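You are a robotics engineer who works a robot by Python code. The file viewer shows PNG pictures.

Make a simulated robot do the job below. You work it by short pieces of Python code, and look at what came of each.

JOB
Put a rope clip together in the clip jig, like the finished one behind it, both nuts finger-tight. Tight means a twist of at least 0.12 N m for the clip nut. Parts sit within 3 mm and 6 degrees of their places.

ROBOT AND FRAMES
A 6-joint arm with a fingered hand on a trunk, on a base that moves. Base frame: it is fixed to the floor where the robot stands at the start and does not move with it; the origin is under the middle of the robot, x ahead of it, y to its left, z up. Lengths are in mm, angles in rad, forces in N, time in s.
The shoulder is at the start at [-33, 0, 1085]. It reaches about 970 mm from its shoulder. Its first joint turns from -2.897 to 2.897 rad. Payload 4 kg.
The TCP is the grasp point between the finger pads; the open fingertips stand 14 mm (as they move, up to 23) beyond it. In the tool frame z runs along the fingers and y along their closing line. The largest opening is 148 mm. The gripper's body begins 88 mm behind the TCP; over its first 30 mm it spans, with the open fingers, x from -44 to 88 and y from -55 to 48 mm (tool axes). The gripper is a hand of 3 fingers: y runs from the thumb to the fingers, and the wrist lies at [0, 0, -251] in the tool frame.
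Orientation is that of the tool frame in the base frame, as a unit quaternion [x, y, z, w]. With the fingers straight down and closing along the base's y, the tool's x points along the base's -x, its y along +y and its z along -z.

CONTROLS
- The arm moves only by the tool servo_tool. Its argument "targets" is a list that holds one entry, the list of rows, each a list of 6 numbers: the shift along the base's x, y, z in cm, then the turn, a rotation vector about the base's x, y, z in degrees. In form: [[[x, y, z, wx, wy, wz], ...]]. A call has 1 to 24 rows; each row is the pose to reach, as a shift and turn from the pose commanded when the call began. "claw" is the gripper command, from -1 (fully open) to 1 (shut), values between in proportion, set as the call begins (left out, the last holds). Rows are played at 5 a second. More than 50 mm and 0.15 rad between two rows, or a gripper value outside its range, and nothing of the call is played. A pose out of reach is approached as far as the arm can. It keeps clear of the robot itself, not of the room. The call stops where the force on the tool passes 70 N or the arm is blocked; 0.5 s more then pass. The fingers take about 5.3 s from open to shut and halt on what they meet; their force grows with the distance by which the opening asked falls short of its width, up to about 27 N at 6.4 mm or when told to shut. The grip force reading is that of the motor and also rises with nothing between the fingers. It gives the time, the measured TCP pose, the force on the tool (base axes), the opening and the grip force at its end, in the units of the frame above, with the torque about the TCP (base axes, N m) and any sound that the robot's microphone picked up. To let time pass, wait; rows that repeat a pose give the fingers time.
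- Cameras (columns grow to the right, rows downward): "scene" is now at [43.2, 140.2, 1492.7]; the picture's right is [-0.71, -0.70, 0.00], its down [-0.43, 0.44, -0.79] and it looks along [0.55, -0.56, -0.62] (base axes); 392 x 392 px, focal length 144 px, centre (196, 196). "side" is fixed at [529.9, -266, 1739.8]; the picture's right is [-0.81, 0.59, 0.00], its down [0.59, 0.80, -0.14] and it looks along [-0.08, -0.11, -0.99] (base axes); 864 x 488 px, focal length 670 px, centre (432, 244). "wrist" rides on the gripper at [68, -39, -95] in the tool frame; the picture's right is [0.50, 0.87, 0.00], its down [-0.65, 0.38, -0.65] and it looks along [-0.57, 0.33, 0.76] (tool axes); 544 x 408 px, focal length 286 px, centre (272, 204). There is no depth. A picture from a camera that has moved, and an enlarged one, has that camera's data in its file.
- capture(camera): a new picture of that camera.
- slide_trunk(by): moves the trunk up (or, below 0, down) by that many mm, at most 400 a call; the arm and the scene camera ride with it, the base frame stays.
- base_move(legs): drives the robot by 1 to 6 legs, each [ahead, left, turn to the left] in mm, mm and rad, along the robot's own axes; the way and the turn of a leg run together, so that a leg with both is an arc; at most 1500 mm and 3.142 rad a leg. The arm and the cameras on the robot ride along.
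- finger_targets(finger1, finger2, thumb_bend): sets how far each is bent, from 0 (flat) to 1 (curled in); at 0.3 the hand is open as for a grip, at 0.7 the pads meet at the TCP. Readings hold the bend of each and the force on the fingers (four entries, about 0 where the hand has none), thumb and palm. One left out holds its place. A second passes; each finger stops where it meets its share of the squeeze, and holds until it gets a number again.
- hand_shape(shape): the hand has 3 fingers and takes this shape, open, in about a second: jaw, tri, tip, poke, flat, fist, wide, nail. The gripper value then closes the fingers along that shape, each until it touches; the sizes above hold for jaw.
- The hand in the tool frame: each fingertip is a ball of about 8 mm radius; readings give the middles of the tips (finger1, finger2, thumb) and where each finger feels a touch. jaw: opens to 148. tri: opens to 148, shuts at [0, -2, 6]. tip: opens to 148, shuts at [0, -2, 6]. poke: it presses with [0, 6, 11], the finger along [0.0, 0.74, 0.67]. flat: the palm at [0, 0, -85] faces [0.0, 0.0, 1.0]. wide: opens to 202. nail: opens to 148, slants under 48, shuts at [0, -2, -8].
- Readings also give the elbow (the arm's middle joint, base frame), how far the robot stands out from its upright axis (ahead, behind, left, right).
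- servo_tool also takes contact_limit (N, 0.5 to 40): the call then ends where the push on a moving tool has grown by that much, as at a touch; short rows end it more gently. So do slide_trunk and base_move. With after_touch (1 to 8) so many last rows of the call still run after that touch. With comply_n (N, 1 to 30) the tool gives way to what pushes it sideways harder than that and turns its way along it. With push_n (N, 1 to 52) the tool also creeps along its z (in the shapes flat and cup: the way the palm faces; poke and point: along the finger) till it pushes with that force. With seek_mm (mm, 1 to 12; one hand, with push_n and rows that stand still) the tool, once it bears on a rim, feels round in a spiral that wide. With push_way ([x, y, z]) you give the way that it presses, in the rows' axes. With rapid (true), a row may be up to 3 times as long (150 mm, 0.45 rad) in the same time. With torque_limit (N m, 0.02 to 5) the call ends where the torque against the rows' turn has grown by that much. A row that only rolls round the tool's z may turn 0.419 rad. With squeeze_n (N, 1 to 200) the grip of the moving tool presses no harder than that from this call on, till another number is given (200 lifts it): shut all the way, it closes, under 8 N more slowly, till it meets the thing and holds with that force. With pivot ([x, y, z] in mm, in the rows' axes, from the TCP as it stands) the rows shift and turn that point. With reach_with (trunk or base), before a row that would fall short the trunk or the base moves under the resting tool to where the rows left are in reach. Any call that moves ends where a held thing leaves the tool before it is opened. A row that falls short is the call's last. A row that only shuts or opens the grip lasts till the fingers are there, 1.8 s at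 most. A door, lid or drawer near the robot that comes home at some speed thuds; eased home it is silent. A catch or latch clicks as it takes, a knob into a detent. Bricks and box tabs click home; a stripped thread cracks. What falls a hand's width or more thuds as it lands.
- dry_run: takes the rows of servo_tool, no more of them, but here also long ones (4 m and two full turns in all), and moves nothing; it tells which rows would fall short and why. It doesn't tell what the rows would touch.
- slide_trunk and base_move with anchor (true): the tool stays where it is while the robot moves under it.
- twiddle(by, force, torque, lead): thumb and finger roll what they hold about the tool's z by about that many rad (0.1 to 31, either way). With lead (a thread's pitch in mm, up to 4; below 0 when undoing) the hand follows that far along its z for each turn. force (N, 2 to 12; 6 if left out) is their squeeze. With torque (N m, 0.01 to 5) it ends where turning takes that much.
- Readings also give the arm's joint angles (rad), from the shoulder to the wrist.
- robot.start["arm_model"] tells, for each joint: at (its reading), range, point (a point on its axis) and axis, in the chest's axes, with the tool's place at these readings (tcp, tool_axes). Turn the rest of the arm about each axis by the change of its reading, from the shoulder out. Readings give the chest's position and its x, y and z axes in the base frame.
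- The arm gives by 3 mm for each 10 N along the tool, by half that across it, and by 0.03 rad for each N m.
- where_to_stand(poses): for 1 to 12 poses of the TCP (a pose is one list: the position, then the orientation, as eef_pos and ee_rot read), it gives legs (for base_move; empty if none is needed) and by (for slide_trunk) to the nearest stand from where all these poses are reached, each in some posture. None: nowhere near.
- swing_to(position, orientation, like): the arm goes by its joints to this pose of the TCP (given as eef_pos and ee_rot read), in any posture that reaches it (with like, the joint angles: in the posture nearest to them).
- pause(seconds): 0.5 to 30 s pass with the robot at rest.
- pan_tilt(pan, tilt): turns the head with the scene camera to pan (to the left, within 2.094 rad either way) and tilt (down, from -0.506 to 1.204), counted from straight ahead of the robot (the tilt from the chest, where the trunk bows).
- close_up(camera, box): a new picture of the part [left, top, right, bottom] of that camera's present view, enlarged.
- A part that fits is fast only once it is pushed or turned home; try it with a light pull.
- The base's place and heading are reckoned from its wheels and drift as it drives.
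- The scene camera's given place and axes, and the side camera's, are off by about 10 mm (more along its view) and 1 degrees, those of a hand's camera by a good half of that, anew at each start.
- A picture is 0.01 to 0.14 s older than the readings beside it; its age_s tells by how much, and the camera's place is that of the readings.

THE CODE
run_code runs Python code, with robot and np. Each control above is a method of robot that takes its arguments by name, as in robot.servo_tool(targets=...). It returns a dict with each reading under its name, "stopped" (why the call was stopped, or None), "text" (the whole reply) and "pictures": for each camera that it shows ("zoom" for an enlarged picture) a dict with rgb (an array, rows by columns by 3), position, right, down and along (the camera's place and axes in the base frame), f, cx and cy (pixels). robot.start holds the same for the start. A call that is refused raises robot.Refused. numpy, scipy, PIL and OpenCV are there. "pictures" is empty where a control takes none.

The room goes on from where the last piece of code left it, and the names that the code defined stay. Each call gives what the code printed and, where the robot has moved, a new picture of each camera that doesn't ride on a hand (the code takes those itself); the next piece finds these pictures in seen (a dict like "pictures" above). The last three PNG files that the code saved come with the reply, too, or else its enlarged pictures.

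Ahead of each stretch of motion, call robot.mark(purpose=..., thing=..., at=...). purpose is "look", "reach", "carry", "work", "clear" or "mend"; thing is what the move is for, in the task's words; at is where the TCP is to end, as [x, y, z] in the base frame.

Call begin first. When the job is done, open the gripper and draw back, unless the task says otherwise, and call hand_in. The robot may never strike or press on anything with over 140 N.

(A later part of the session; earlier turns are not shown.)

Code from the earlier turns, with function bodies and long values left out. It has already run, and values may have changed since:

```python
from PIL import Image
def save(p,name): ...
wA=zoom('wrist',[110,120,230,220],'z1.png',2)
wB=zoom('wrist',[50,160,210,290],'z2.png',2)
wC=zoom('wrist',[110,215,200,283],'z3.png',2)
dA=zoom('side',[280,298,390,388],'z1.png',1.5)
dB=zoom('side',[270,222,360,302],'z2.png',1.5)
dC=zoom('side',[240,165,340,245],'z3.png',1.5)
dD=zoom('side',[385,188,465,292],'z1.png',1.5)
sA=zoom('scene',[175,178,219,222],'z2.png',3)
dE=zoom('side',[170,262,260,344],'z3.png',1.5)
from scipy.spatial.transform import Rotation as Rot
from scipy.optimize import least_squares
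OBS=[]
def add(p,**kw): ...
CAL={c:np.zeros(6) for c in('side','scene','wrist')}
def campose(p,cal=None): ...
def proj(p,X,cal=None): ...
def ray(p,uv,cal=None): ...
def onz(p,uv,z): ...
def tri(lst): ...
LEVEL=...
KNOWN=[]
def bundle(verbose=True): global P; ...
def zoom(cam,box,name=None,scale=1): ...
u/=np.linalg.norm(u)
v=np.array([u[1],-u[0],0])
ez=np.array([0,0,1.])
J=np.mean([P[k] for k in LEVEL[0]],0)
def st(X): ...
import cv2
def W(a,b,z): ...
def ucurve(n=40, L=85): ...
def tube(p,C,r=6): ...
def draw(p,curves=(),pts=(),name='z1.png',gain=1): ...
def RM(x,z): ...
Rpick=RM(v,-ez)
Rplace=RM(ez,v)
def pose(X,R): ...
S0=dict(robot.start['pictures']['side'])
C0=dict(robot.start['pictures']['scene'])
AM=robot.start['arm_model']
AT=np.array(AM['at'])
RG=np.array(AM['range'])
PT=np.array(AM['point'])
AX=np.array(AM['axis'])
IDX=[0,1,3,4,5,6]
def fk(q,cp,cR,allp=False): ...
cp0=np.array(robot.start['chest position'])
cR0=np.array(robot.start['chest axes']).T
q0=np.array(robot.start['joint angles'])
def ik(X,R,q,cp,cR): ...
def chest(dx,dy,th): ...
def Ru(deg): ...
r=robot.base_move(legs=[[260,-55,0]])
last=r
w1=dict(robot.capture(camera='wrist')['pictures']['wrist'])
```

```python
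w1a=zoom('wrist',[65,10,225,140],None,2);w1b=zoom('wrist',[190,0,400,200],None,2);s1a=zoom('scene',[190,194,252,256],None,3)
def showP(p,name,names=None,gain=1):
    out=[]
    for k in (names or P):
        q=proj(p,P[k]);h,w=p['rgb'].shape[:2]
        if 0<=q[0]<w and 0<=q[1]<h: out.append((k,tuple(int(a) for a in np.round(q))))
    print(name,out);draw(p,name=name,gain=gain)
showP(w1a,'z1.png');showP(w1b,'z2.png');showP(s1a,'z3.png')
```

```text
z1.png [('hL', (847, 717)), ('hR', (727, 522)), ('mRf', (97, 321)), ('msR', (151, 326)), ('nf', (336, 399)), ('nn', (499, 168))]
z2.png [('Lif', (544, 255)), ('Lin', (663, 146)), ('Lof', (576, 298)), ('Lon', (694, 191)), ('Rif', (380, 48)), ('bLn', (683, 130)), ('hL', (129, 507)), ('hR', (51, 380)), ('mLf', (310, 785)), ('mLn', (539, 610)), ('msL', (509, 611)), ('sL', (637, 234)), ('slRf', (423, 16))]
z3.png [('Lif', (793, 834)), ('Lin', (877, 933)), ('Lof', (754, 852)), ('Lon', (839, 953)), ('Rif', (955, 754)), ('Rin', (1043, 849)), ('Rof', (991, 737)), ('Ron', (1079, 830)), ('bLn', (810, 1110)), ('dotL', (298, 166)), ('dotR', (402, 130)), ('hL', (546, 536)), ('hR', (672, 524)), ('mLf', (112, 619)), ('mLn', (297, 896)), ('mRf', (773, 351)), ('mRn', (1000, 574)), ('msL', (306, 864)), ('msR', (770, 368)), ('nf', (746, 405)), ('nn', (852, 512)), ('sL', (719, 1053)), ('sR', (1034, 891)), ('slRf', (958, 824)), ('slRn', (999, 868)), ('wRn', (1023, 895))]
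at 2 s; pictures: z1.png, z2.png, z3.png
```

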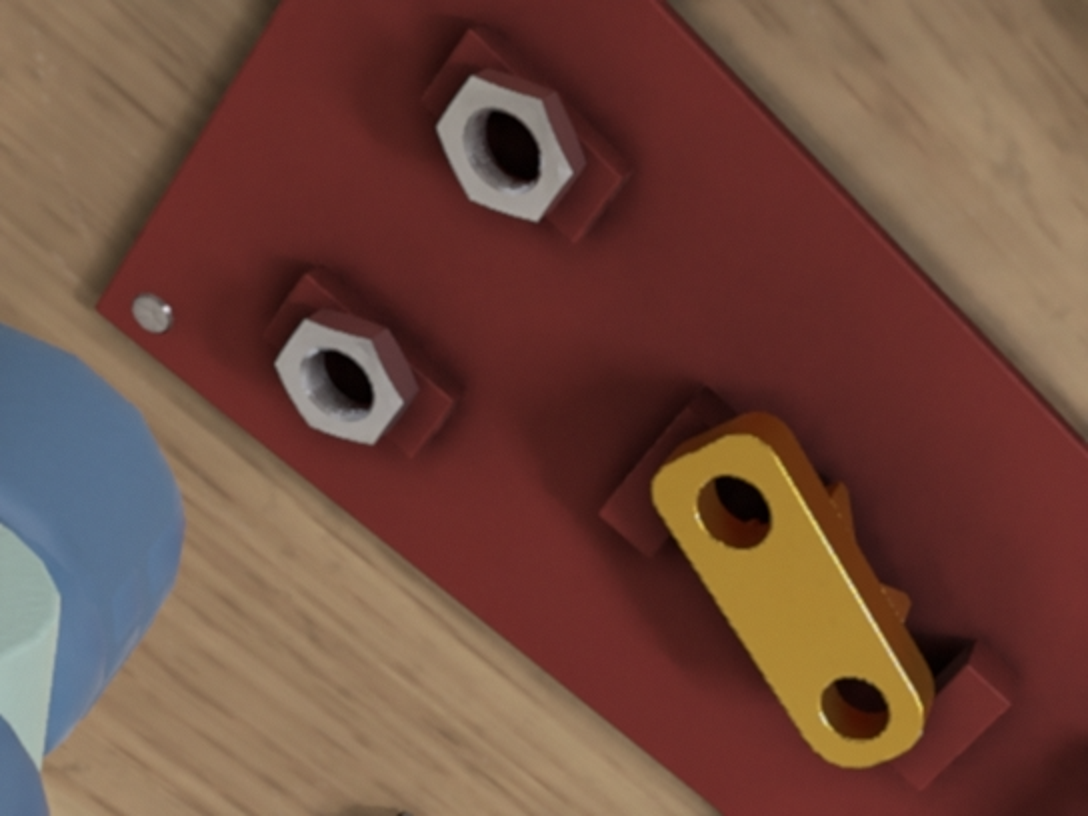

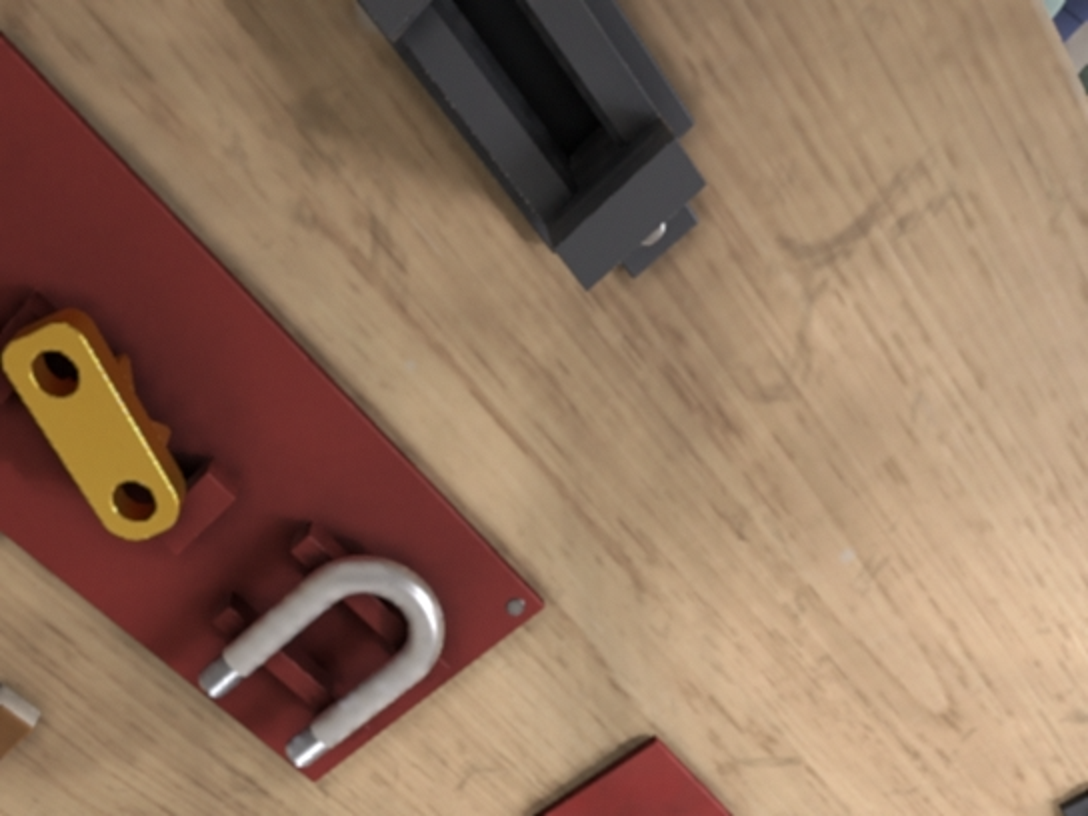

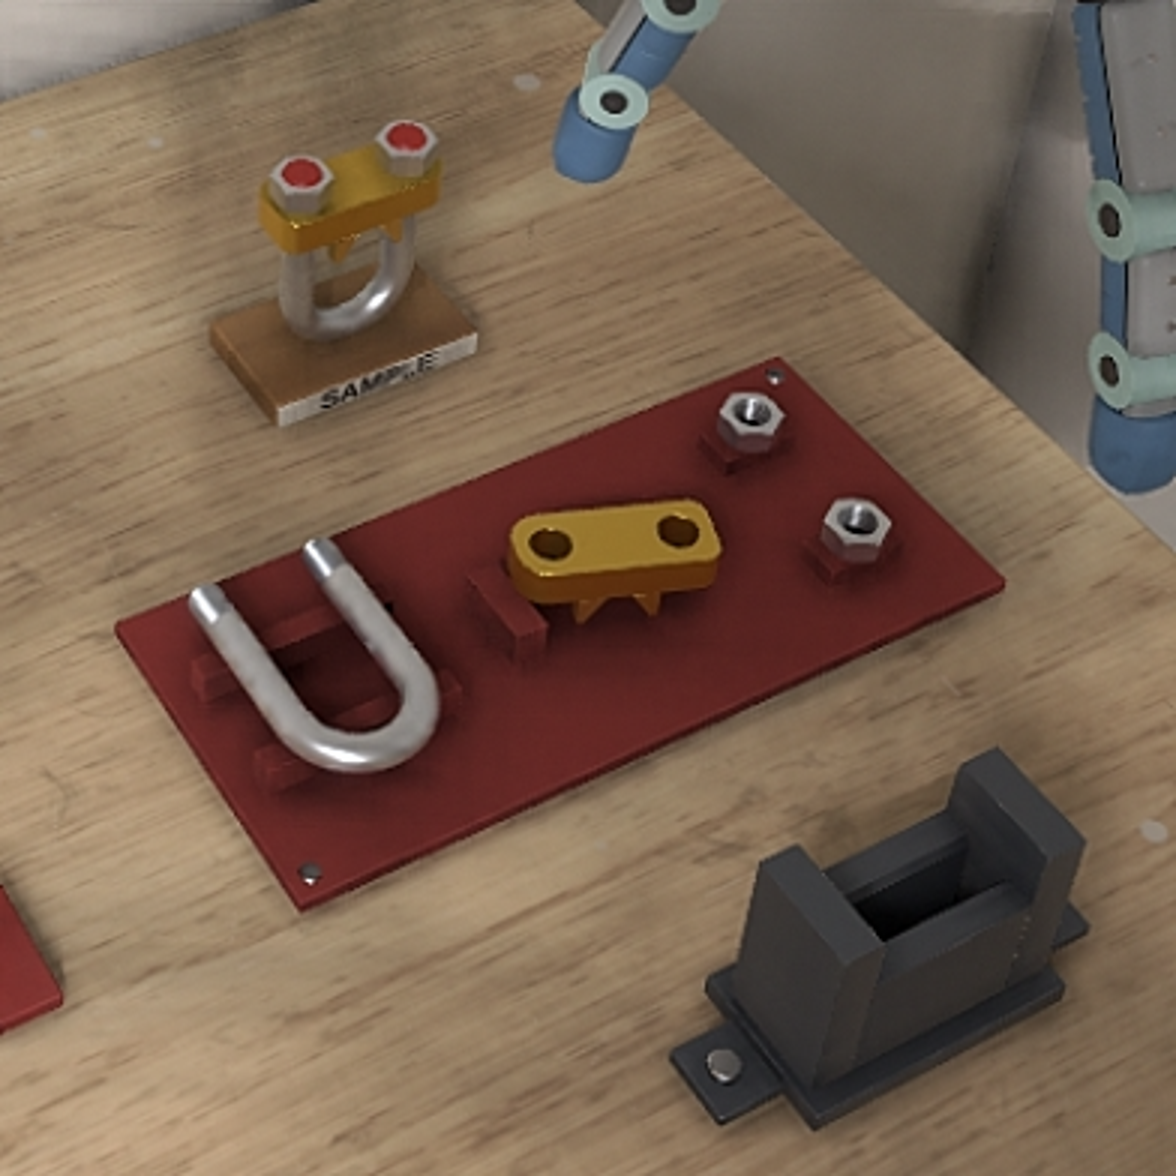

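```python
add(w1a,hL=(855,708),hR=(733,511),mRf=(99,308),msR=(150,314),nf=(339,381),nn=(505,147))
add(w1b,Lif=(556,247),Lin=(674,139),Lof=(588,289),Lon=(705,183),msL=(516,607),mLn=(543,604),mLf=(315,782),hL=(133,500),hR=(55,373))
add(s1a,Lif=(798,846),Lin=(886,944),Lof=(760,863),Lon=(846,963),Rif=(959,766),Rin=(1048,860),Rof=(997,747),Ron=(1086,841),dotL=(301,172),dotR=(406,136),hL=(551,544),hR=(678,531),mLf=(116,626),mLn=(301,905),mRf=(778,357),mRn=(1005,581),msL=(310,872),msR=(775,375),nf=(751,411),nn=(857,519),sL=(723,1064))
for p in (dA,dB,dC,dD,dE,S0): p['shot']='side'
for p in (sA,C0): p['shot']='scene0'
for p in (wA,wB,wC): p['shot']='wrist0'
for p in (w1,w1a,w1b): p['shot']='wrist1'
s1a['shot']='scene1'
CAL['odo']=np.zeros(6)
def campose(p,cal=None):
    cal=CAL if cal is None else cal
    R=np.array([p['right'],p['down'],p['along']]).T
    d=cal[p['cam']]
    if p.get('shot') in cal and p['shot']!='side': d=d+cal[p['shot']]
    c=np.array(p['position'])+R@d[:3];R=R@cv2.Rodrigues(d[3:].copy())[0]
    if p.get('shot') in('scene0','wrist0'):
        o=cal['odo'];Ro=cv2.Rodrigues(o[3:].copy())[0];c=Ro@c+o[:3];R=Ro@R
    return c,R
def sig(c):
    if c in('side','scene'): return np.array([6,6,10,.011,.011,.011])
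    if c=='wrist': return 0.55*np.array([6,6,10,.011,.011,.011])
    if c=='odo': return np.array([6,6,.01,1e-5,1e-5,.01])
    return np.array([.35,.35,.35,.0007,.0007,.0007])
def bundle(verbose=True):
    global P,J,u,v
    for p,_,_ in OBS: CAL.setdefault(p['shot'],np.zeros(6))
    names=sorted({k for _,k,_ in OBS if len({o[0]['shot'] for o in OBS if o[1]==k})>1})
    ix={n:i for i,n in enumerate(names)}
    X0=np.array([tri([(p,uv) for p,k,uv in OBS if k==n]) for n in names])
    G={}
    for p,k,uv in OBS:
        if k in ix: g=G.setdefault(id(p),[p,[],[]]);g[1].append(ix[k]);g[2].append(uv)
    cams=list(CAL);n=6*len(cams)
    def un(x): return {c:x[6*i:6*i+6]*sig(c) for i,c in enumerate(cams)},x[n:].reshape(-1,3)
    def res(x):
        cal,XX=un(x);r=[x[:n]]
        for p,i,uv in G.values():
            e=((proj(p,XX[i],cal)-np.array(uv))/p.get('sig',1.5)).ravel();r.append(e/(1+(e/2.5)**2)**.25)
        for p,X,uv,s in KNOWN: r.append((proj(p,X,cal)-uv)/s)
        for g in LEVEL:
            z=XX[[ix[k] for k in g],2];r.append((z-z.mean())/0.15)
        return np.concatenate(r)
    s=least_squares(res,np.concatenate([CAL[c]/sig(c) for c in cams]+[X0.ravel()]))
    cal,XX=un(s.x);CAL.update(cal);P=dict(zip(names,XX))
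    cov=np.linalg.inv(s.jac.T@s.jac);sd=np.sqrt(np.diag(cov))[n:].reshape(-1,3)
    u=P['mLf']-P['mRf']+P['mLn']-P['mRn'];u[2]=0;u/=np.linalg.norm(u);v=np.array([u[1],-u[0],0]);J=np.mean([P[k] for k in LEVEL[0]],0)
    print('J',J,'yaw',np.degrees(np.arctan2(v[1],v[0])),'sd',sd[ix['Lif']],sd[ix['mLf']])
    for c in cams: print(c,cal[c][:3],np.degrees(cal[c][3:]))
    if verbose:
        for k_ in names: print(k_,st(P[k_]),[round(float(np.linalg.norm(proj(p,P[k_])-uv)),1) for p,k,uv in OBS if k==k_])
bundle()
def cur(r=None):
    r=r or last;return np.array(r['eef_pos']),Rot.from_quat(r['ee_rot'])
Rpick=RM(v,-ez)
X0,R0=cur();X1=W(60,190,885)
ang=(Rpick*R0.inv()).as_rotvec()[2]-2*np.pi;print(np.degrees(ang))
rows=[]
for i in range(1,25):
    t=i/24;s_=3*t*t-2*t**3
    rows.append([float(a) for a in list((X1-X0)*s_/10)+[0,0,np.degrees(ang)*t]])
print(robot.dry_run(targets=[rows])['text'])
```

```text
J [ 463.85 -397.07  863.38] yaw -18.45690866274501 sd [3.27 3.03 5.47] [4.43 3.38 6.07]
side [5.04 1.1  1.79] [ 0.47 -1.01 -0.04]
scene [ 1.13 -1.18  0.2 ] [ 0.87 -0.1   0.33]
wrist [-1.2   0.45  1.16] [0.24 0.22 0.28]
odo [-1.33  1.67  0.  ] [-0.   -0.   -0.09]
wrist0 [-0.1   0.1  -0.09] [ 0.   -0.02  0.  ]
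scene0 [-0.01  0.1  -0.05] [-0.   -0.01  0.  ]
wrist1 [ 0.08 -0.1   0.1 ] [-0.    0.02  0.  ]
scene1 [ 0.01 -0.11  0.05] [0.01 0.01 0.  ]
Lif [ 28.74  17.56 863.31] [1.1, 1.3, 1.5, 1.1, 1.3]
Lin [ 28.87 -17.66 863.44] [0.5, 1.3, 3.8, 2.3, 3.3]
Lof [ 41.7   17.73 863.38] [0.1, 1.0, 1.0, 1.3, 0.4]
Lon [ 41.49 -17.72 863.45] [1.6, 0.6, 2.2, 1.0, 1.1]
Rif [-28.7   17.88 863.29] [0.3, 1.6, 1.6, 2.1]
Rin [-28.63 -17.76 863.35] [0.6, 1.8, 2.7, 1.2]
Rof [-41.8   17.71 863.36] [0.7, 1.2, 2.8, 0.3]
Ron [-41.68 -17.73 863.42] [1.2, 0.3, 3.1, 0.5]
bLn [ 44.54 -24.2  800.99] [1.1, 1.0]
dotL [ 21.   300.5  889.25] [0.3, 0.2, 0.7]
dotR [-21.2  300.49 889.24] [1.4, 0.4, 0.4]
hL [  6.33 163.26 829.79] [1.0, 0.2, 1.0, 0.8, 1.1, 0.3]
hR [-33.25 149.1  829.45] [0.4, 0.6, 0.2, 0.7, 0.3, 0.8]
mLf [134.81 220.31 800.56] [0.3, 1.1, 1.4, 1.1, 1.0]
mLn [134.67 100.76 800.48] [1.6, 0.8, 0.9, 2.1, 0.4]
mRf [-135.12  220.35  800.53] [1.1, 0.5, 1.1, 0.4]
mRn [-134.85  100.72  800.49] [1.9, 0.3, 0.9]
msL [127.24 108.65 801.82] [1.3, 0.3, 1.1, 1.5, 0.5]
msR [-127.69  213.01  801.83] [1.0, 0.9, 2.5, 0.9]
nf [-95.31 188.43 819.66] [0.9, 0.9, 2.2, 1.3]
nn [-95.33 132.3  819.67] [1.5, 0.6, 2.9, 1.4]
sL [ 57.1    0.66 802.65] [0.3, 0.9, 0.3, 1.0]
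sR [-57.7    0.32 802.7 ] [0.8, 2.1, 3.4]
slRf [-25.6    8.3  845.16] [5.4, 4.0]
slRn [-26.1   -8.53 844.98] [2.9, 2.3]
wRn [-27.07 -17.58 843.28] [0.2, 0.2]
-198.11313501698498
every row is in reach
fingertips at the last pose, as now bent (base frame): [[718.0, -462.0, 879.0], [583.0, -417.0, 879.0], [689.0, -323.0, 879.0]]
at 2 s; pictures: scene, side
```

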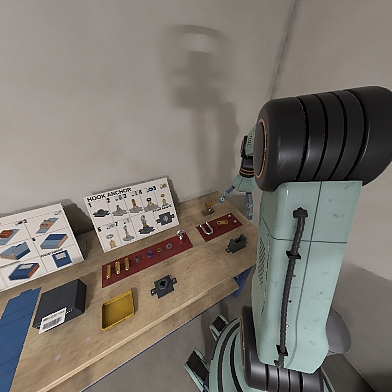

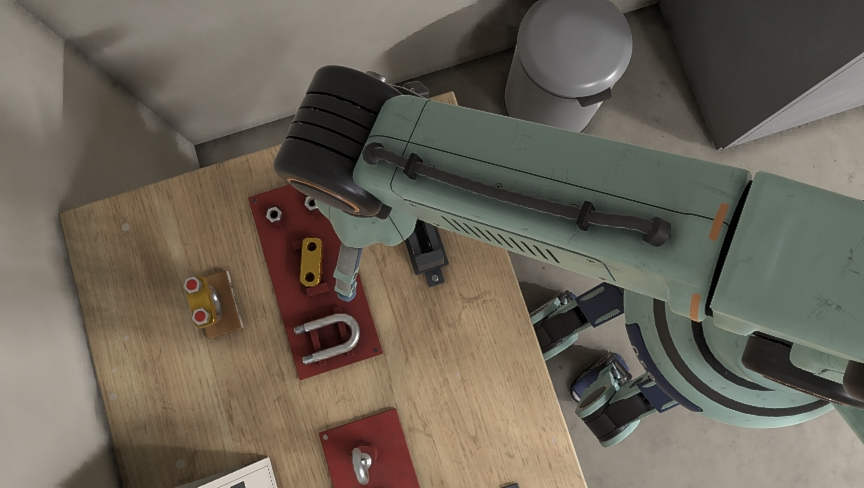

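```python
X1=W(58,190,895)
rows=[]
for i in range(1,25):
    t=i/24;s_=3*t*t-2*t**3
    rows.append([float(a) for a in list((X1-X0)*s_/10)+[0,0,np.degrees(ang)*t]])
robot.mark(purpose='reach',thing='U-bolt of the rope clip',at=[float(a) for a in X1])
last=robot.servo_tool(targets=[rows],claw=-0.78);print(last['text'])
NS=[2]
def shot(cam,box=None,name=None,scale=None):
    scale=scale or {'wrist':2,'scene':3,'side':1.5}[cam]
    if box is None:
        p=dict(robot.capture(camera=cam)['pictures'][cam]);h,w=p['rgb'].shape[:2]
        p['rgb']=np.asarray(Image.fromarray(p['rgb']).resize((int(w*scale),int(h*scale)),Image.BICUBIC))
        for k in('f','cx','cy'): p[k]*=scale
        p['cam']=cam
        if name: save(p,name)
    else: p=zoom(cam,[int(b) for b in box],name,scale)
    p['shot']='side' if cam=='side' else cam+'@%.1f'%last['clock'];p['X'],p['R']=cur()
    return p
w2=shot('wrist',None,'z1.png');showP(w2,'z1.png')
```

```text
clock: 7.4
eef_pos: [662.9, -402.2, 894.6]
ee_rot: [0.987, -0.162, -0.004, -0.001]
ft_force: [-0.1, -0.7, -0.3]
torque: [0.03, -0.01, 0.0]
gripper_width: 129.5
grip_force: 0.0
shape: jaw
bend: [0.34, 0.34, 0.36]
finger forces: [0.0, 0.0, 0.1, 0.1, 0.0, 0.1]
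fingertips: [[64.2, 37.8, 5.4], [-63.3, 37.3, 6.2], [-0.3, -73.7, 6.6]]
joint angles: [0.681, 0.592, 0.0, 1.559, 0.129, 0.874, 1.134]
elbow: [452.3, -208.9, 1341.3]
joints allow a turn about the tool's z of: [1.745, -4.014]
trunk travel left (down, up): [-237.0, 80.0]
robot x, y, heading: [256.4, -55.5, -0.005]
stands out: [516.0, 298.0, 362.0, 417.0]
chest position: [192.8, -55.4, 1088.9]
chest axes: [[0.9867, -0.0045, -0.1625], [0.0046, 1.0, 0.0], [0.1625, -0.0008, 0.9867]]
head pan, tilt: [-0.792, 0.667]
z1.png [('Lif', (406, 639)), ('Lin', (379, 671)), ('Lof', (378, 631)), ('Lon', (353, 665)), ('Rif', (521, 667)), ('Rin', (488, 695)), ('Rof', (545, 674)), ('Ron', (511, 701)), ('bLn', (372, 556)), ('hL', (632, 386)), ('hR', (693, 449)), ('mLn', (250, 319)), ('mRf', (981, 379)), ('mRn', (773, 532)), ('msL', (274, 314)), ('msR', (955, 386)), ('nf', (873, 425)), ('nn', (772, 504)), ('sL', (363, 528)), ('sR', (553, 587)), ('slRf', (508, 638)), ('slRn', (494, 651)), ('wRn', (488, 656))]
at 7 s; pictures: scene, side, z1.png
```

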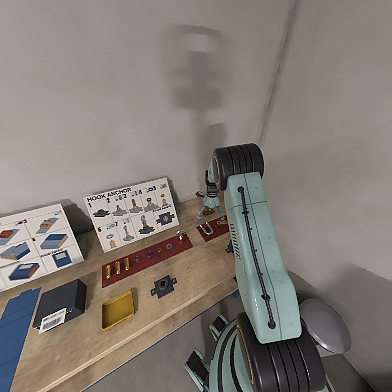

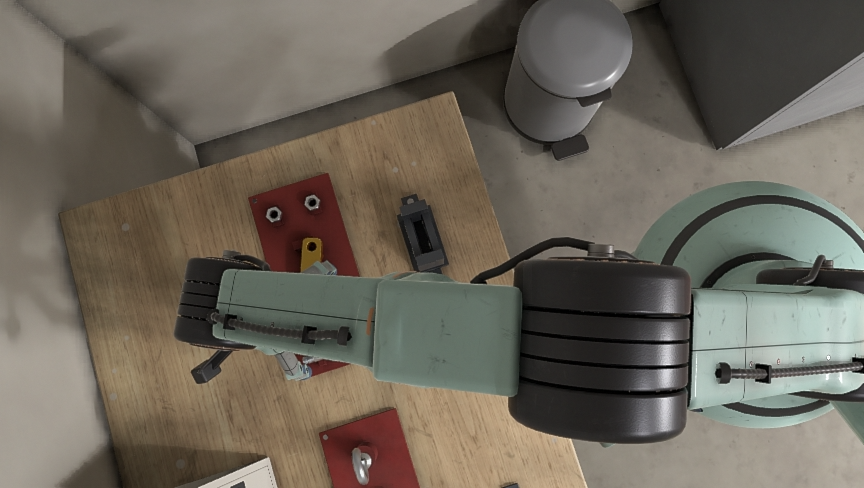

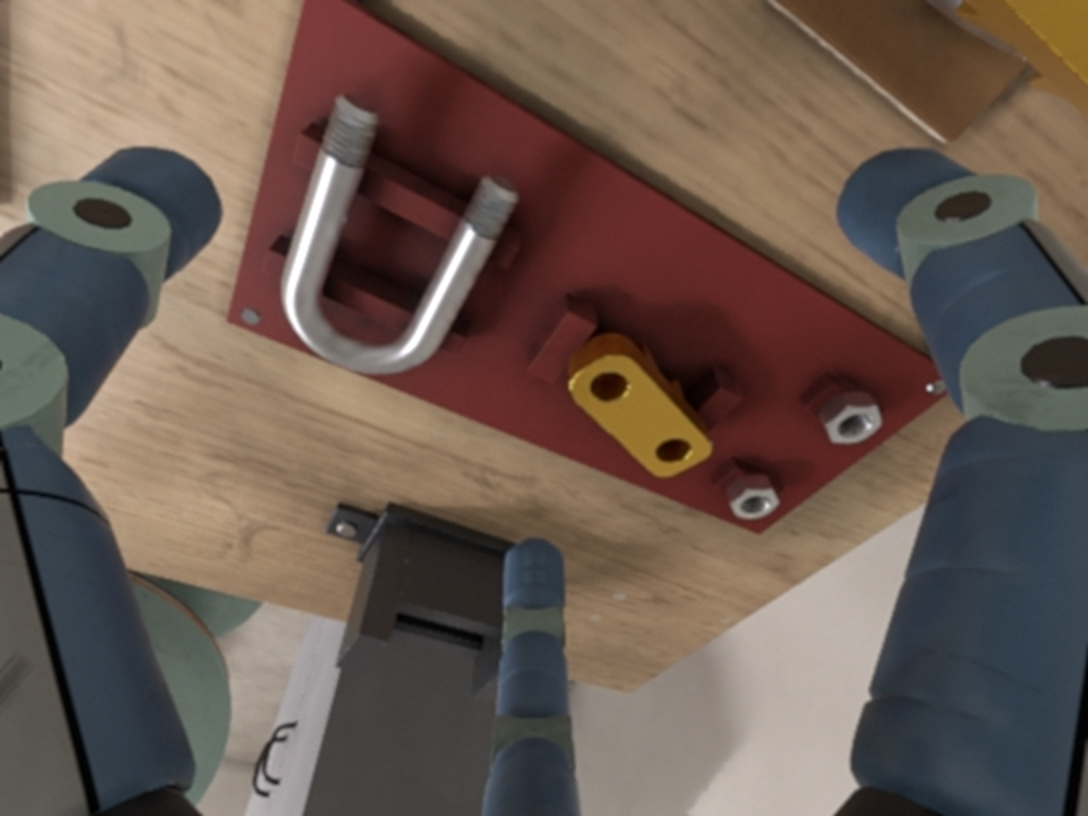

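```python
w2a=shot('wrist',[100,30,300,200]);w2b=shot('wrist',[270,130,490,290]);w2c=shot('wrist',[150,240,310,360])
showP(w2a,'z1.png',gain=1.3);showP(w2b,'z2.png');showP(w2c,'z3.png',gain=1.8)
```

```text
z1.png [('mLn', (184, 622)), ('msL', (240, 609))]
z2.png [('hL', (227, 323)), ('hR', (379, 479)), ('mRn', (575, 686)), ('msR', (1027, 324)), ('nf', (824, 420)), ('nn', (573, 615))]
z3.png [('Lif', (361, 539)), ('Lin', (269, 648)), ('Lof', (265, 515)), ('Lon', (181, 628)), ('Rif', (753, 637)), ('Rin', (640, 733)), ('Rof', (834, 658)), ('Ron', (717, 751)), ('bLn', (244, 259)), ('sL', (216, 162)), ('sR', (861, 365)), ('slRf', (707, 536)), ('slRn', (659, 583)), ('wRn', (640, 598))]
at 7 s; pictures: z1.png, z2.png, z3.png
```

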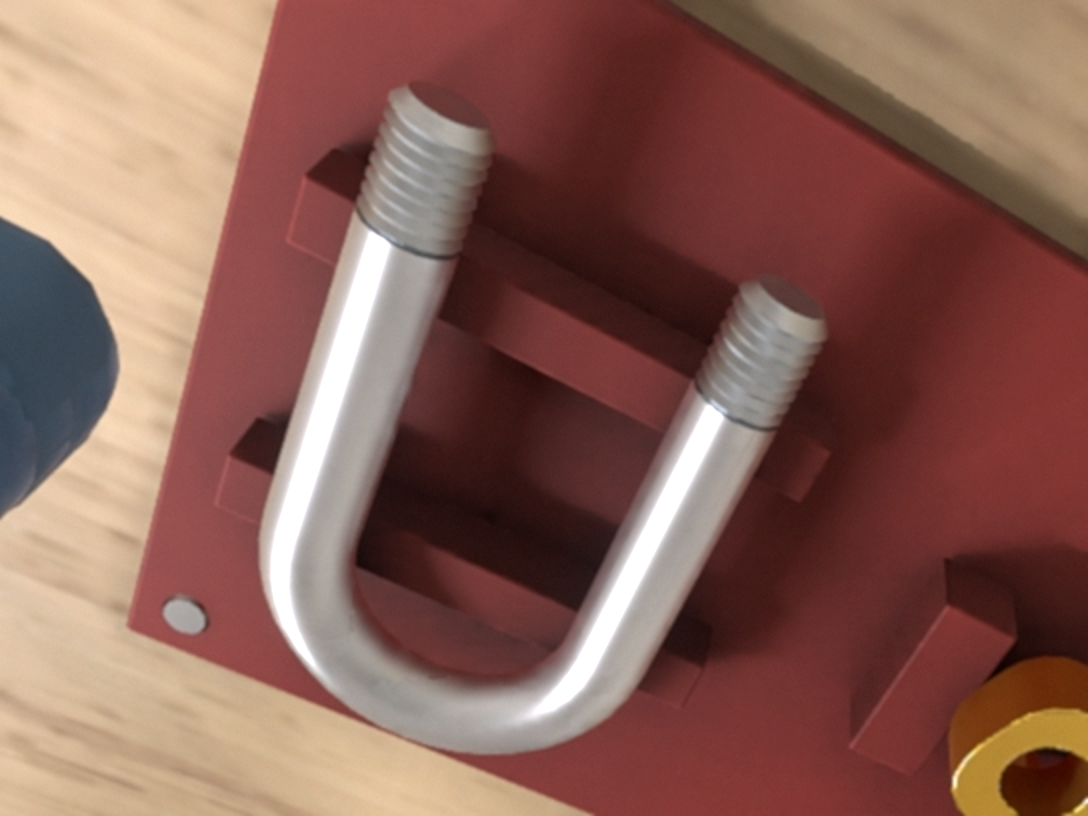

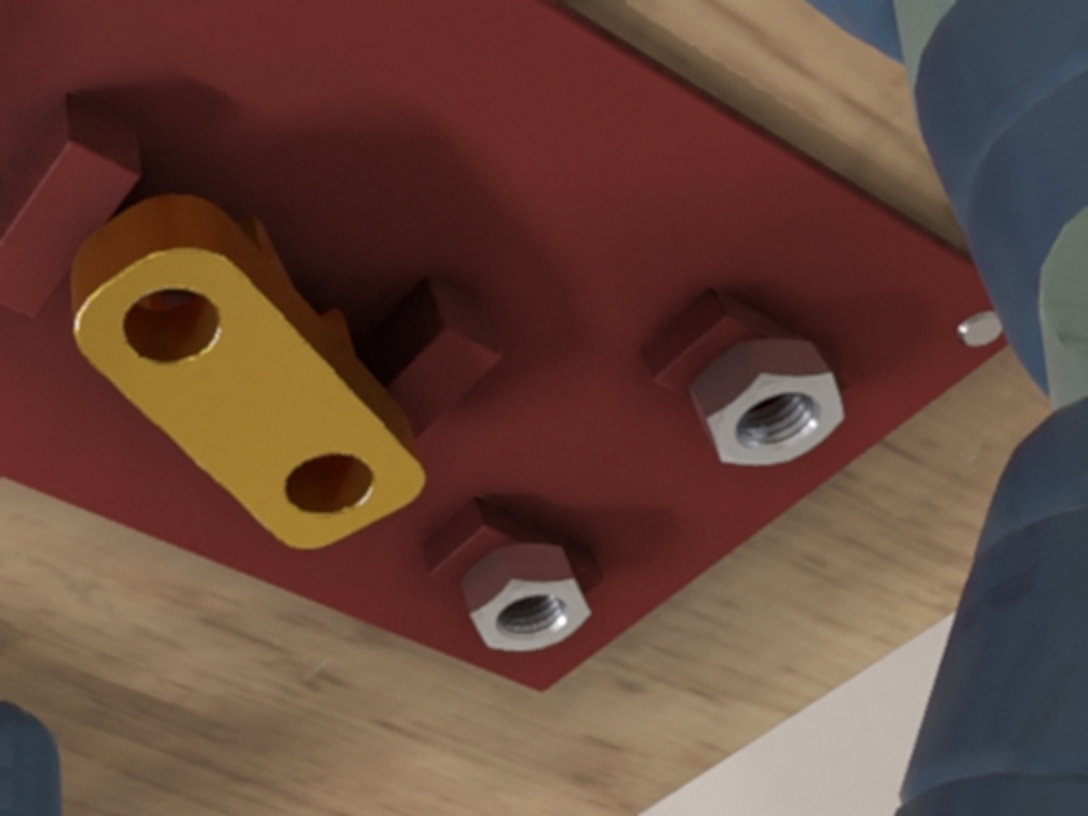

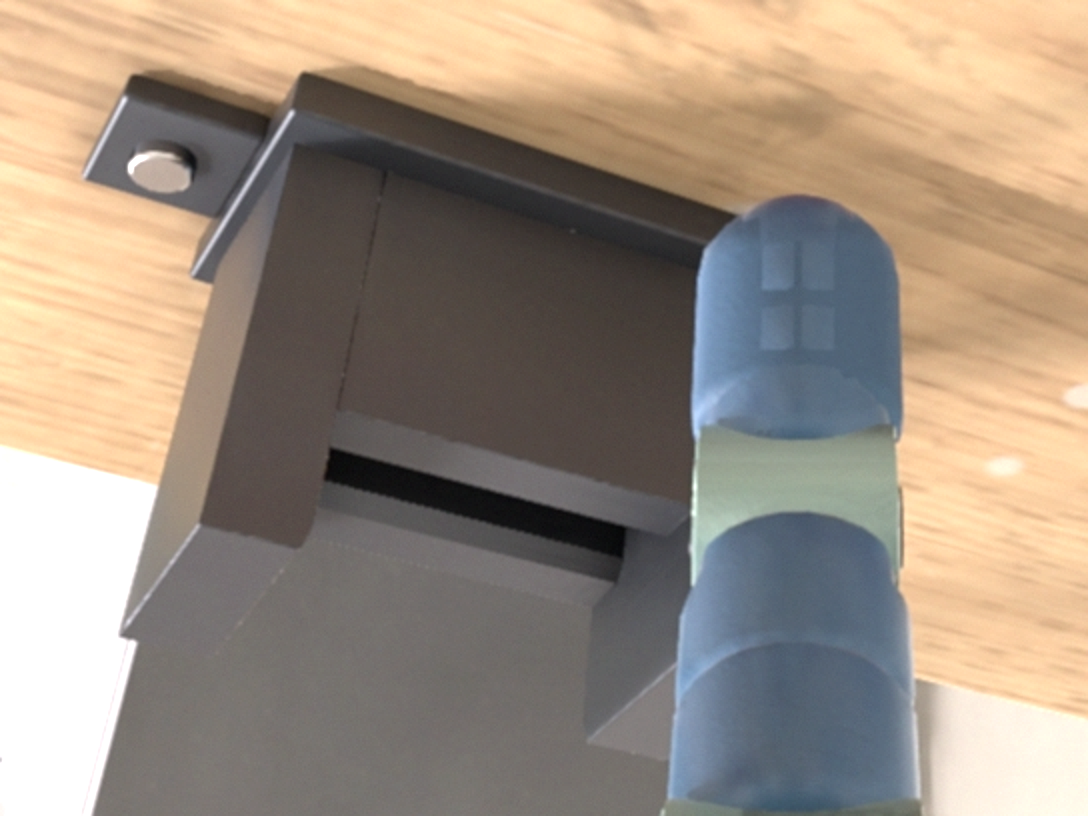

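```python
add(w2a,msL=(184,615),mLn=(130,627),fLf=(305,176),fLn=(288,240),fRf=(829,453),fRn=(801,502),nLf=(229,457),nLn=(216,504),nRn=(681,707))
add(dA,fLf=(524,554),fLn=(572,540),fRf=(408,154),fRn=(456,141),nLf=(754,481),nLn=(801,466),nRn=(683,68))
add(wC,nLn=(829,422),nRn=(445,197))
add(w2b,hL=(172,325),hR=(330,483),mRn=(542,690),msR=(981,329),nf=(779,420),nn=(532,614))
add(w2c,sL=(159,172),Lof=(201,526),Lif=(298,549),Lon=(121,635),Rin=(587,741),bLn=(193,273))
def tips(r=None):
    r=r or last;X,R=cur(r);return X+R.apply(np.array(r['fingertips']))
T=tips()
KNOWN[:]=[(w2c,T[1],np.array([798,297]),12),(w2,T[2],np.array([152,215]),8),(w2,T[0],np.array([905,215]),8)]
bundle()
for p,X,uv,s_ in KNOWN: print(proj(p,X),uv)
s2=shot('scene',[186,190,236,240]);draw(s2,pts=list(proj(s2,T))+[proj(s2,P['msL'])],name='z1.png')
```

```text
J [ 463.28 -393.39  864.14] yaw -18.311897580890257 sd [0.43 0.49 0.98] [0.55 0.6  1.05]
side [5.57 4.89 6.08] [ 0.57 -0.88 -0.2 ]
scene [0.87 0.86 2.06] [ 0.8  -0.17  0.22]
wrist [1.68 1.01 3.05] [0.25 0.38 0.26]
odo [0.24 0.71 0.  ] [-0.   -0.   -0.08]
wrist0 [-0.09  0.16 -0.14] [-0.   -0.02 -0.  ]
scene0 [ 0.    0.08 -0.07] [ 0.   -0.01  0.  ]
wrist1 [ 0.12 -0.09  0.11] [0.   0.02 0.  ]
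scene1 [ 0.   -0.07  0.07] [ 0.    0.01 -0.  ]
wrist@7.4 [-0.01 -0.06  0.04] [ 0. -0.  0.]
Lif [ 28.58  17.41 864.1 ] [1.4, 1.7, 1.4, 0.9, 1.2, 0.5]
Lin [ 28.68 -17.53 864.22] [0.5, 1.4, 3.7, 2.1, 3.3]
Lof [ 41.41  17.57 864.21] [0.4, 1.2, 1.2, 1.1, 0.4, 0.9]
Lon [ 41.27 -17.52 864.13] [1.7, 0.7, 2.6, 0.4, 1.5, 1.9]
Rif [-28.53  17.75 864.06] [0.4, 1.6, 1.6, 2.1]
Rin [-28.46 -17.64 864.11] [0.8, 1.7, 2.8, 1.2, 0.2]
Rof [-41.54  17.58 864.12] [0.6, 1.1, 2.9, 0.3]
Ron [-41.42 -17.62 864.19] [1.1, 0.2, 3.1, 0.6]
bLn [ 44.12 -24.42 803.04] [1.9, 1.1, 0.7]
dotL [ 20.86 298.53 889.53] [0.6, 0.2, 0.6]
dotR [-21.05 298.53 889.51] [1.7, 0.6, 0.2]
fLf [124.2  185.27 814.51] [0.1, 0.2]
fLn [124.25 176.98 814.32] [0.6, 0.9]
fRf [ 54.89 185.22 814.96] [0.8, 1.0]
fRn [ 55.   176.98 814.85] [0.4, 0.5]
hL [  6.26 162.21 830.42] [1.2, 0.7, 0.8, 0.8, 1.1, 0.6, 0.6]
hR [-33.07 148.03 830.27] [0.3, 0.5, 0.6, 1.0, 0.5, 0.8, 0.2]
mLf [133.89 218.63 801.71] [0.5, 1.2, 1.2, 0.9, 0.8]
mLn [133.78  99.96 801.66] [1.7, 0.7, 1.0, 2.0, 0.6, 0.2]
mRf [-134.23  218.63  801.68] [1.1, 0.6, 1.0, 0.2]
mRn [-134.14   99.96  801.66] [2.3, 0.5, 0.7, 1.6]
msL [126.45 107.7  803.17] [1.1, 0.3, 1.8, 1.1, 0.3, 1.1]
msR [-126.78  211.23  803.16] [1.4, 0.2, 2.4, 1.2, 0.5]
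nLf [124.15 145.27 814.65] [0.8, 1.2]
nLn [124.19 137.19 814.38] [0.6, 1.0, 0.3]
nRn [ 55.08 137.2  814.48] [0.5, 0.8, 0.7]
nf [-94.95 187.34 820.  ] [1.6, 1.6, 1.7, 1.5, 1.3]
nn [-94.91 131.53 819.95] [2.5, 0.6, 2.5, 1.9, 1.6]
sL [ 56.84   0.4  804.16] [0.6, 1.8, 0.4, 1.3, 1.0]
sR [-57.28   0.06 804.19] [0.4, 1.7, 3.2]
slRf [-25.42   8.21 846.05] [5.7, 4.0]
slRn [-25.94  -8.54 845.95] [3.1, 2.4]
wRn [-26.9  -17.55 844.29] [0.4, 0.3]
[796.56 309.61] [798 297]
[155.19 207.8 ] [152 215]
[897.32 207.35] [905 215]
at 7 s; pictures: z1.png
```

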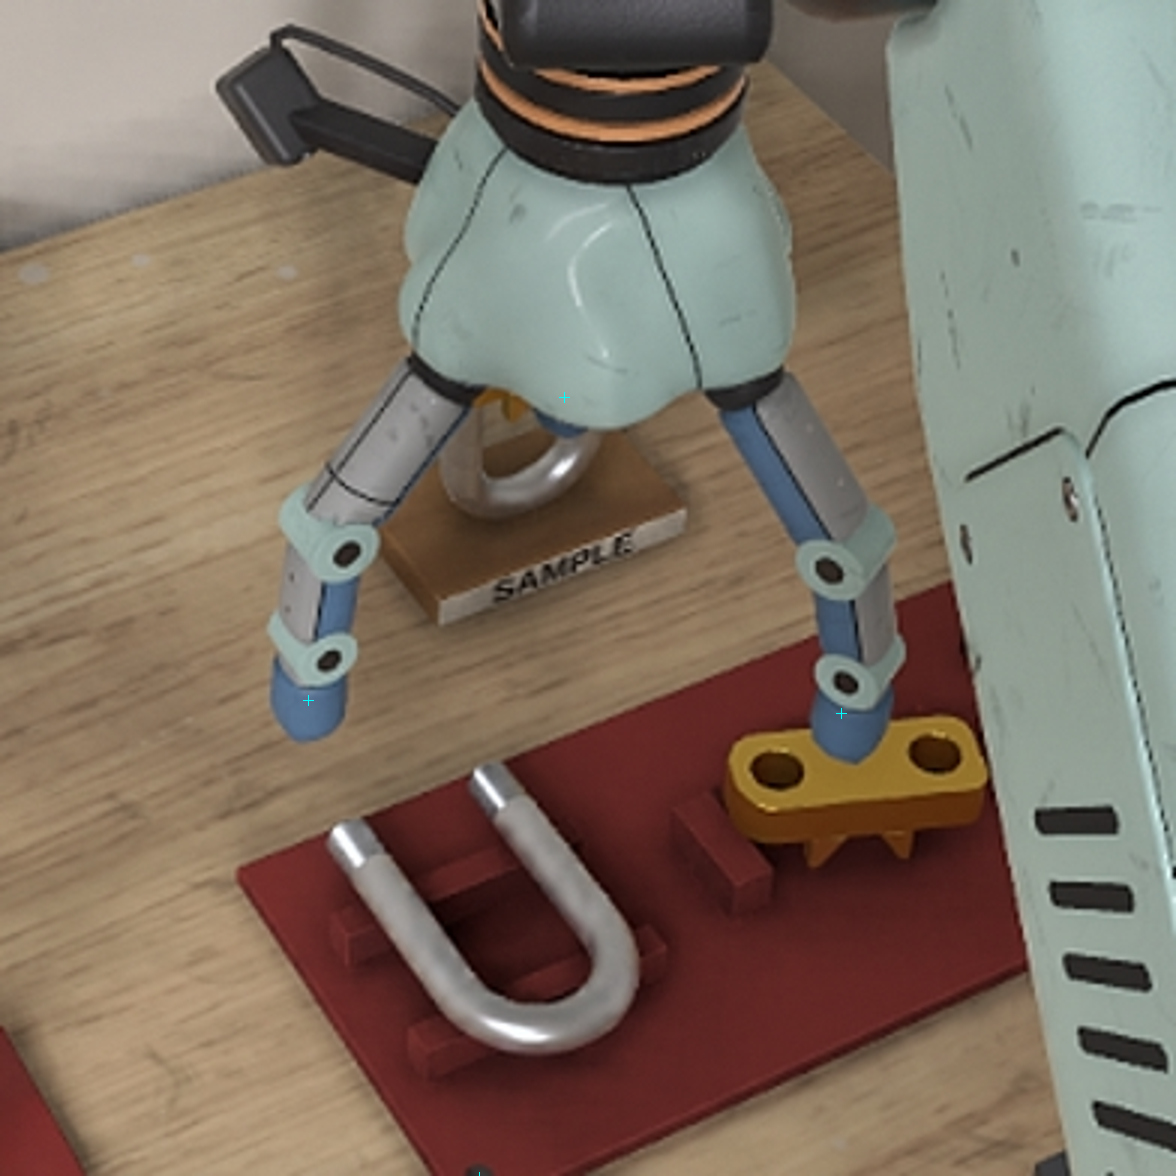

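```python
from scipy.ndimage import map_coordinates,gaussian_filter
print(w2['R'].inv().apply(w2['position']-w2['X']))
def edges(p,pts,nrm,half=12):
    if 'sm' not in p: p['sm']=[gaussian_filter(p['rgb'][...,c].astype(float),1.3) for c in range(3)]
    t=np.arange(-half,half+.01,.5);S=pts[:,None,:]+t[None,:,None]*nrm[:,None,:]
    V=np.stack([map_coordinates(ch,[S[...,1]-.5,S[...,0]-.5],order=1,mode='nearest') for ch in p['sm']],-1)
    g=np.linalg.norm(np.gradient(V,axis=1),axis=2)*np.exp(-(t/half)**2*.7)
    i=g.argmax(1);return pts+t[i][:,None]*nrm,g.max(1)
def nrm2(c):
    T=np.gradient(c,axis=0);n=np.stack([-T[:,1],T[:,0]],1);return n/np.linalg.norm(n,axis=1)[:,None]
def fitmodel(model,x0,pics,halves=(20,10,5),prior=None,mask=None):
    x=np.array(x0,float)
    for h in halves:
        D=[]
        for p in pics:
            dd=[]
            for c in model(p,x):
                n=nrm2(c);e,g=edges(p,c,n,h);H,Wd=p['rgb'].shape[:2]
                w=(g>1.0)&(c[:,0]>3)&(c[:,0]<Wd-3)&(c[:,1]>3)&(c[:,1]<H-3)
                if mask: w=w&mask(p,c)
                dd.append((e,n,w))
            D.append(dd)
        def f(y):
            r=[((c-e)*n).sum(1)*w for p,dd in zip(pics,D) for c,(e,n,w) in zip(model(p,y),dd)]
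            if prior is not None: r.append(3*(y-x0)/np.array(prior))
            return np.concatenate(r)
        s=least_squares(f,x,loss='cauchy',f_scale=max(1.5,h/4));x=s.x
    print('fit',x,'median res',np.median(np.abs(s.fun[s.fun!=0])));return x
def Umodel(p,x):
    R=Rot.from_rotvec(np.radians(x[3:6])).as_matrix();C=W(*x[:3])+(ucurve(L=x[6])@R.T)@np.array([u,v,ez]);return tube(p,C[2:-2],x[7])
xU=fitmodel(Umodel,[90.3,203.5,820.7,0,0,0,85,6],[w2a,dA,wC,s1a])
print('tips',st(onz(w2a,(449,106),xU[2])),st(onz(w2a,(792,298),xU[2])))
draw(w2a,Umodel(w2a,xU),name='z1.png')
```

```text
[ 67.37 -38.35 -93.83]
fit [ 90.23 146.11 821.08   0.48  -0.48  -0.2   27.85   5.95] median res 0.401510844931356
tips [111.12 202.96 821.08] [ 69.3  202.98 821.08]
at 7 s; pictures: z1.png
```

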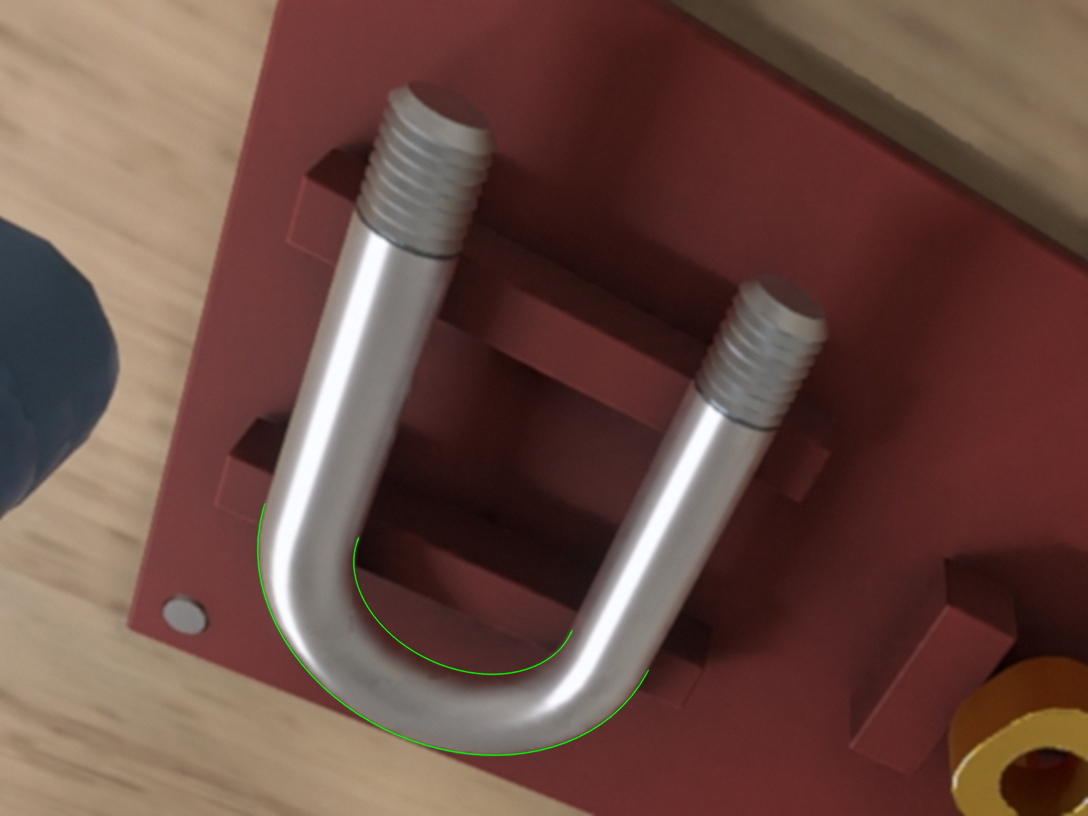

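```python
def bend(r): return 0.3+(82-r)/185
def brief(r=None):
    r=r or last;X,R=cur(r);M=np.array([u,v,ez])@R.as_matrix()
    print('t',r['clock'],'st',st(X),'x',np.round(M[:,0],3).tolist(),'z',np.round(M[:,2],3).tolist(),'F',np.array([u,v,ez])@np.array(r['ft_force']),'T',r['torque'],'w',r['gripper_width'],'g',r['grip_force'],'stop',r['stopped']);print('   ',r['bend'],r['finger forces'],r['fingertips'])
    for l in r['text'].split('\n'):
        if l.split(':')[0] not in('clock','eef_pos','ee_rot','ft_force','torque','gripper_width','grip_force','shape','bend','finger forces','fingertips','joint angles','elbow','trunk travel left (down, up)','robot x, y, heading','stands out','chest position','chest axes','head pan, tilt',"joints allow a turn about the tool's z of"): print('   ',l)
def torows(path):
    X0,R0=cur();return [[float(a) for a in list((X-X0)/10)+list(np.degrees((R*R0.inv()).as_rotvec()))] for X,R in path]
def line(X1,R1=None,n=None,step=20):
    X0,R0=cur();R1=R0 if R1 is None else R1;rv=(R1*R0.inv()).as_rotvec()
    n=n or int(max(2,np.ceil(1.5*np.linalg.norm(X1-X0)/step),np.ceil(1.5*np.linalg.norm(rv)/0.14)))
    return [(X0+(X1-X0)*s,Rot.from_rotvec(rv*s)*R0) for s in [3*t*t-2*t**3 for t in np.arange(1,n+1)/n]]
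def go(path,**kw):
    global last
    last=robot.servo_tool(targets=[torows(path)],**kw);brief();return last
def mark(purpose,thing,X): robot.mark(purpose=purpose,thing=thing,at=[float(a) for a in X])
Rpick=RM(v,-ez);XG=W(61.2,187.3,828.8)
mark('reach','U-bolt of the rope clip',XG)
last=robot.finger_targets(finger1=bend(18),finger2=bend(18));brief()
go(line(W(61.2,187.3,850),Rpick,n=8))
w3=shot('wrist',None,'z1.png');s3=shot('scene',[186,196,236,246],'z2.png')
```

```text
t 8.7 st [ 54.32 192.18 894.9 ] x [-0.002, 1.0, -0.004] z [-0.001, -0.004, -1.0] F [ 0.35  0.41 -0.8 ] T [0.01, -0.01, 0.0] w 71.1 g 0.0 stop None
    [0.63, 0.63, 0.38] [0.1, 0.0, 0.1, 0.0, 0.0, 0.0] [[18.0, 9.9, 6.7], [-18.6, 10.1, 7.0], [-0.3, -73.7, 6.6]]
    mean force: [0.14, 0.06, 0.15]
t 10.5 st [ 61.38 187.11 849.1 ] x [-0.002, 1.0, 0.0] z [0.0, 0.0, -1.0] F [-0.03  0.54  0.5 ] T [0.01, 0.03, -0.02] w 69.9 g 0.0 stop None
    [0.64, 0.64, 0.38] [0.0, 0.0, 0.0, 0.0, 0.0, 0.0] [[17.1, 9.4, 6.2], [-16.5, 9.5, 6.4], [-0.3, -73.7, 6.6]]
at 11 s; pictures: scene, side, z1.png, z2.png
```

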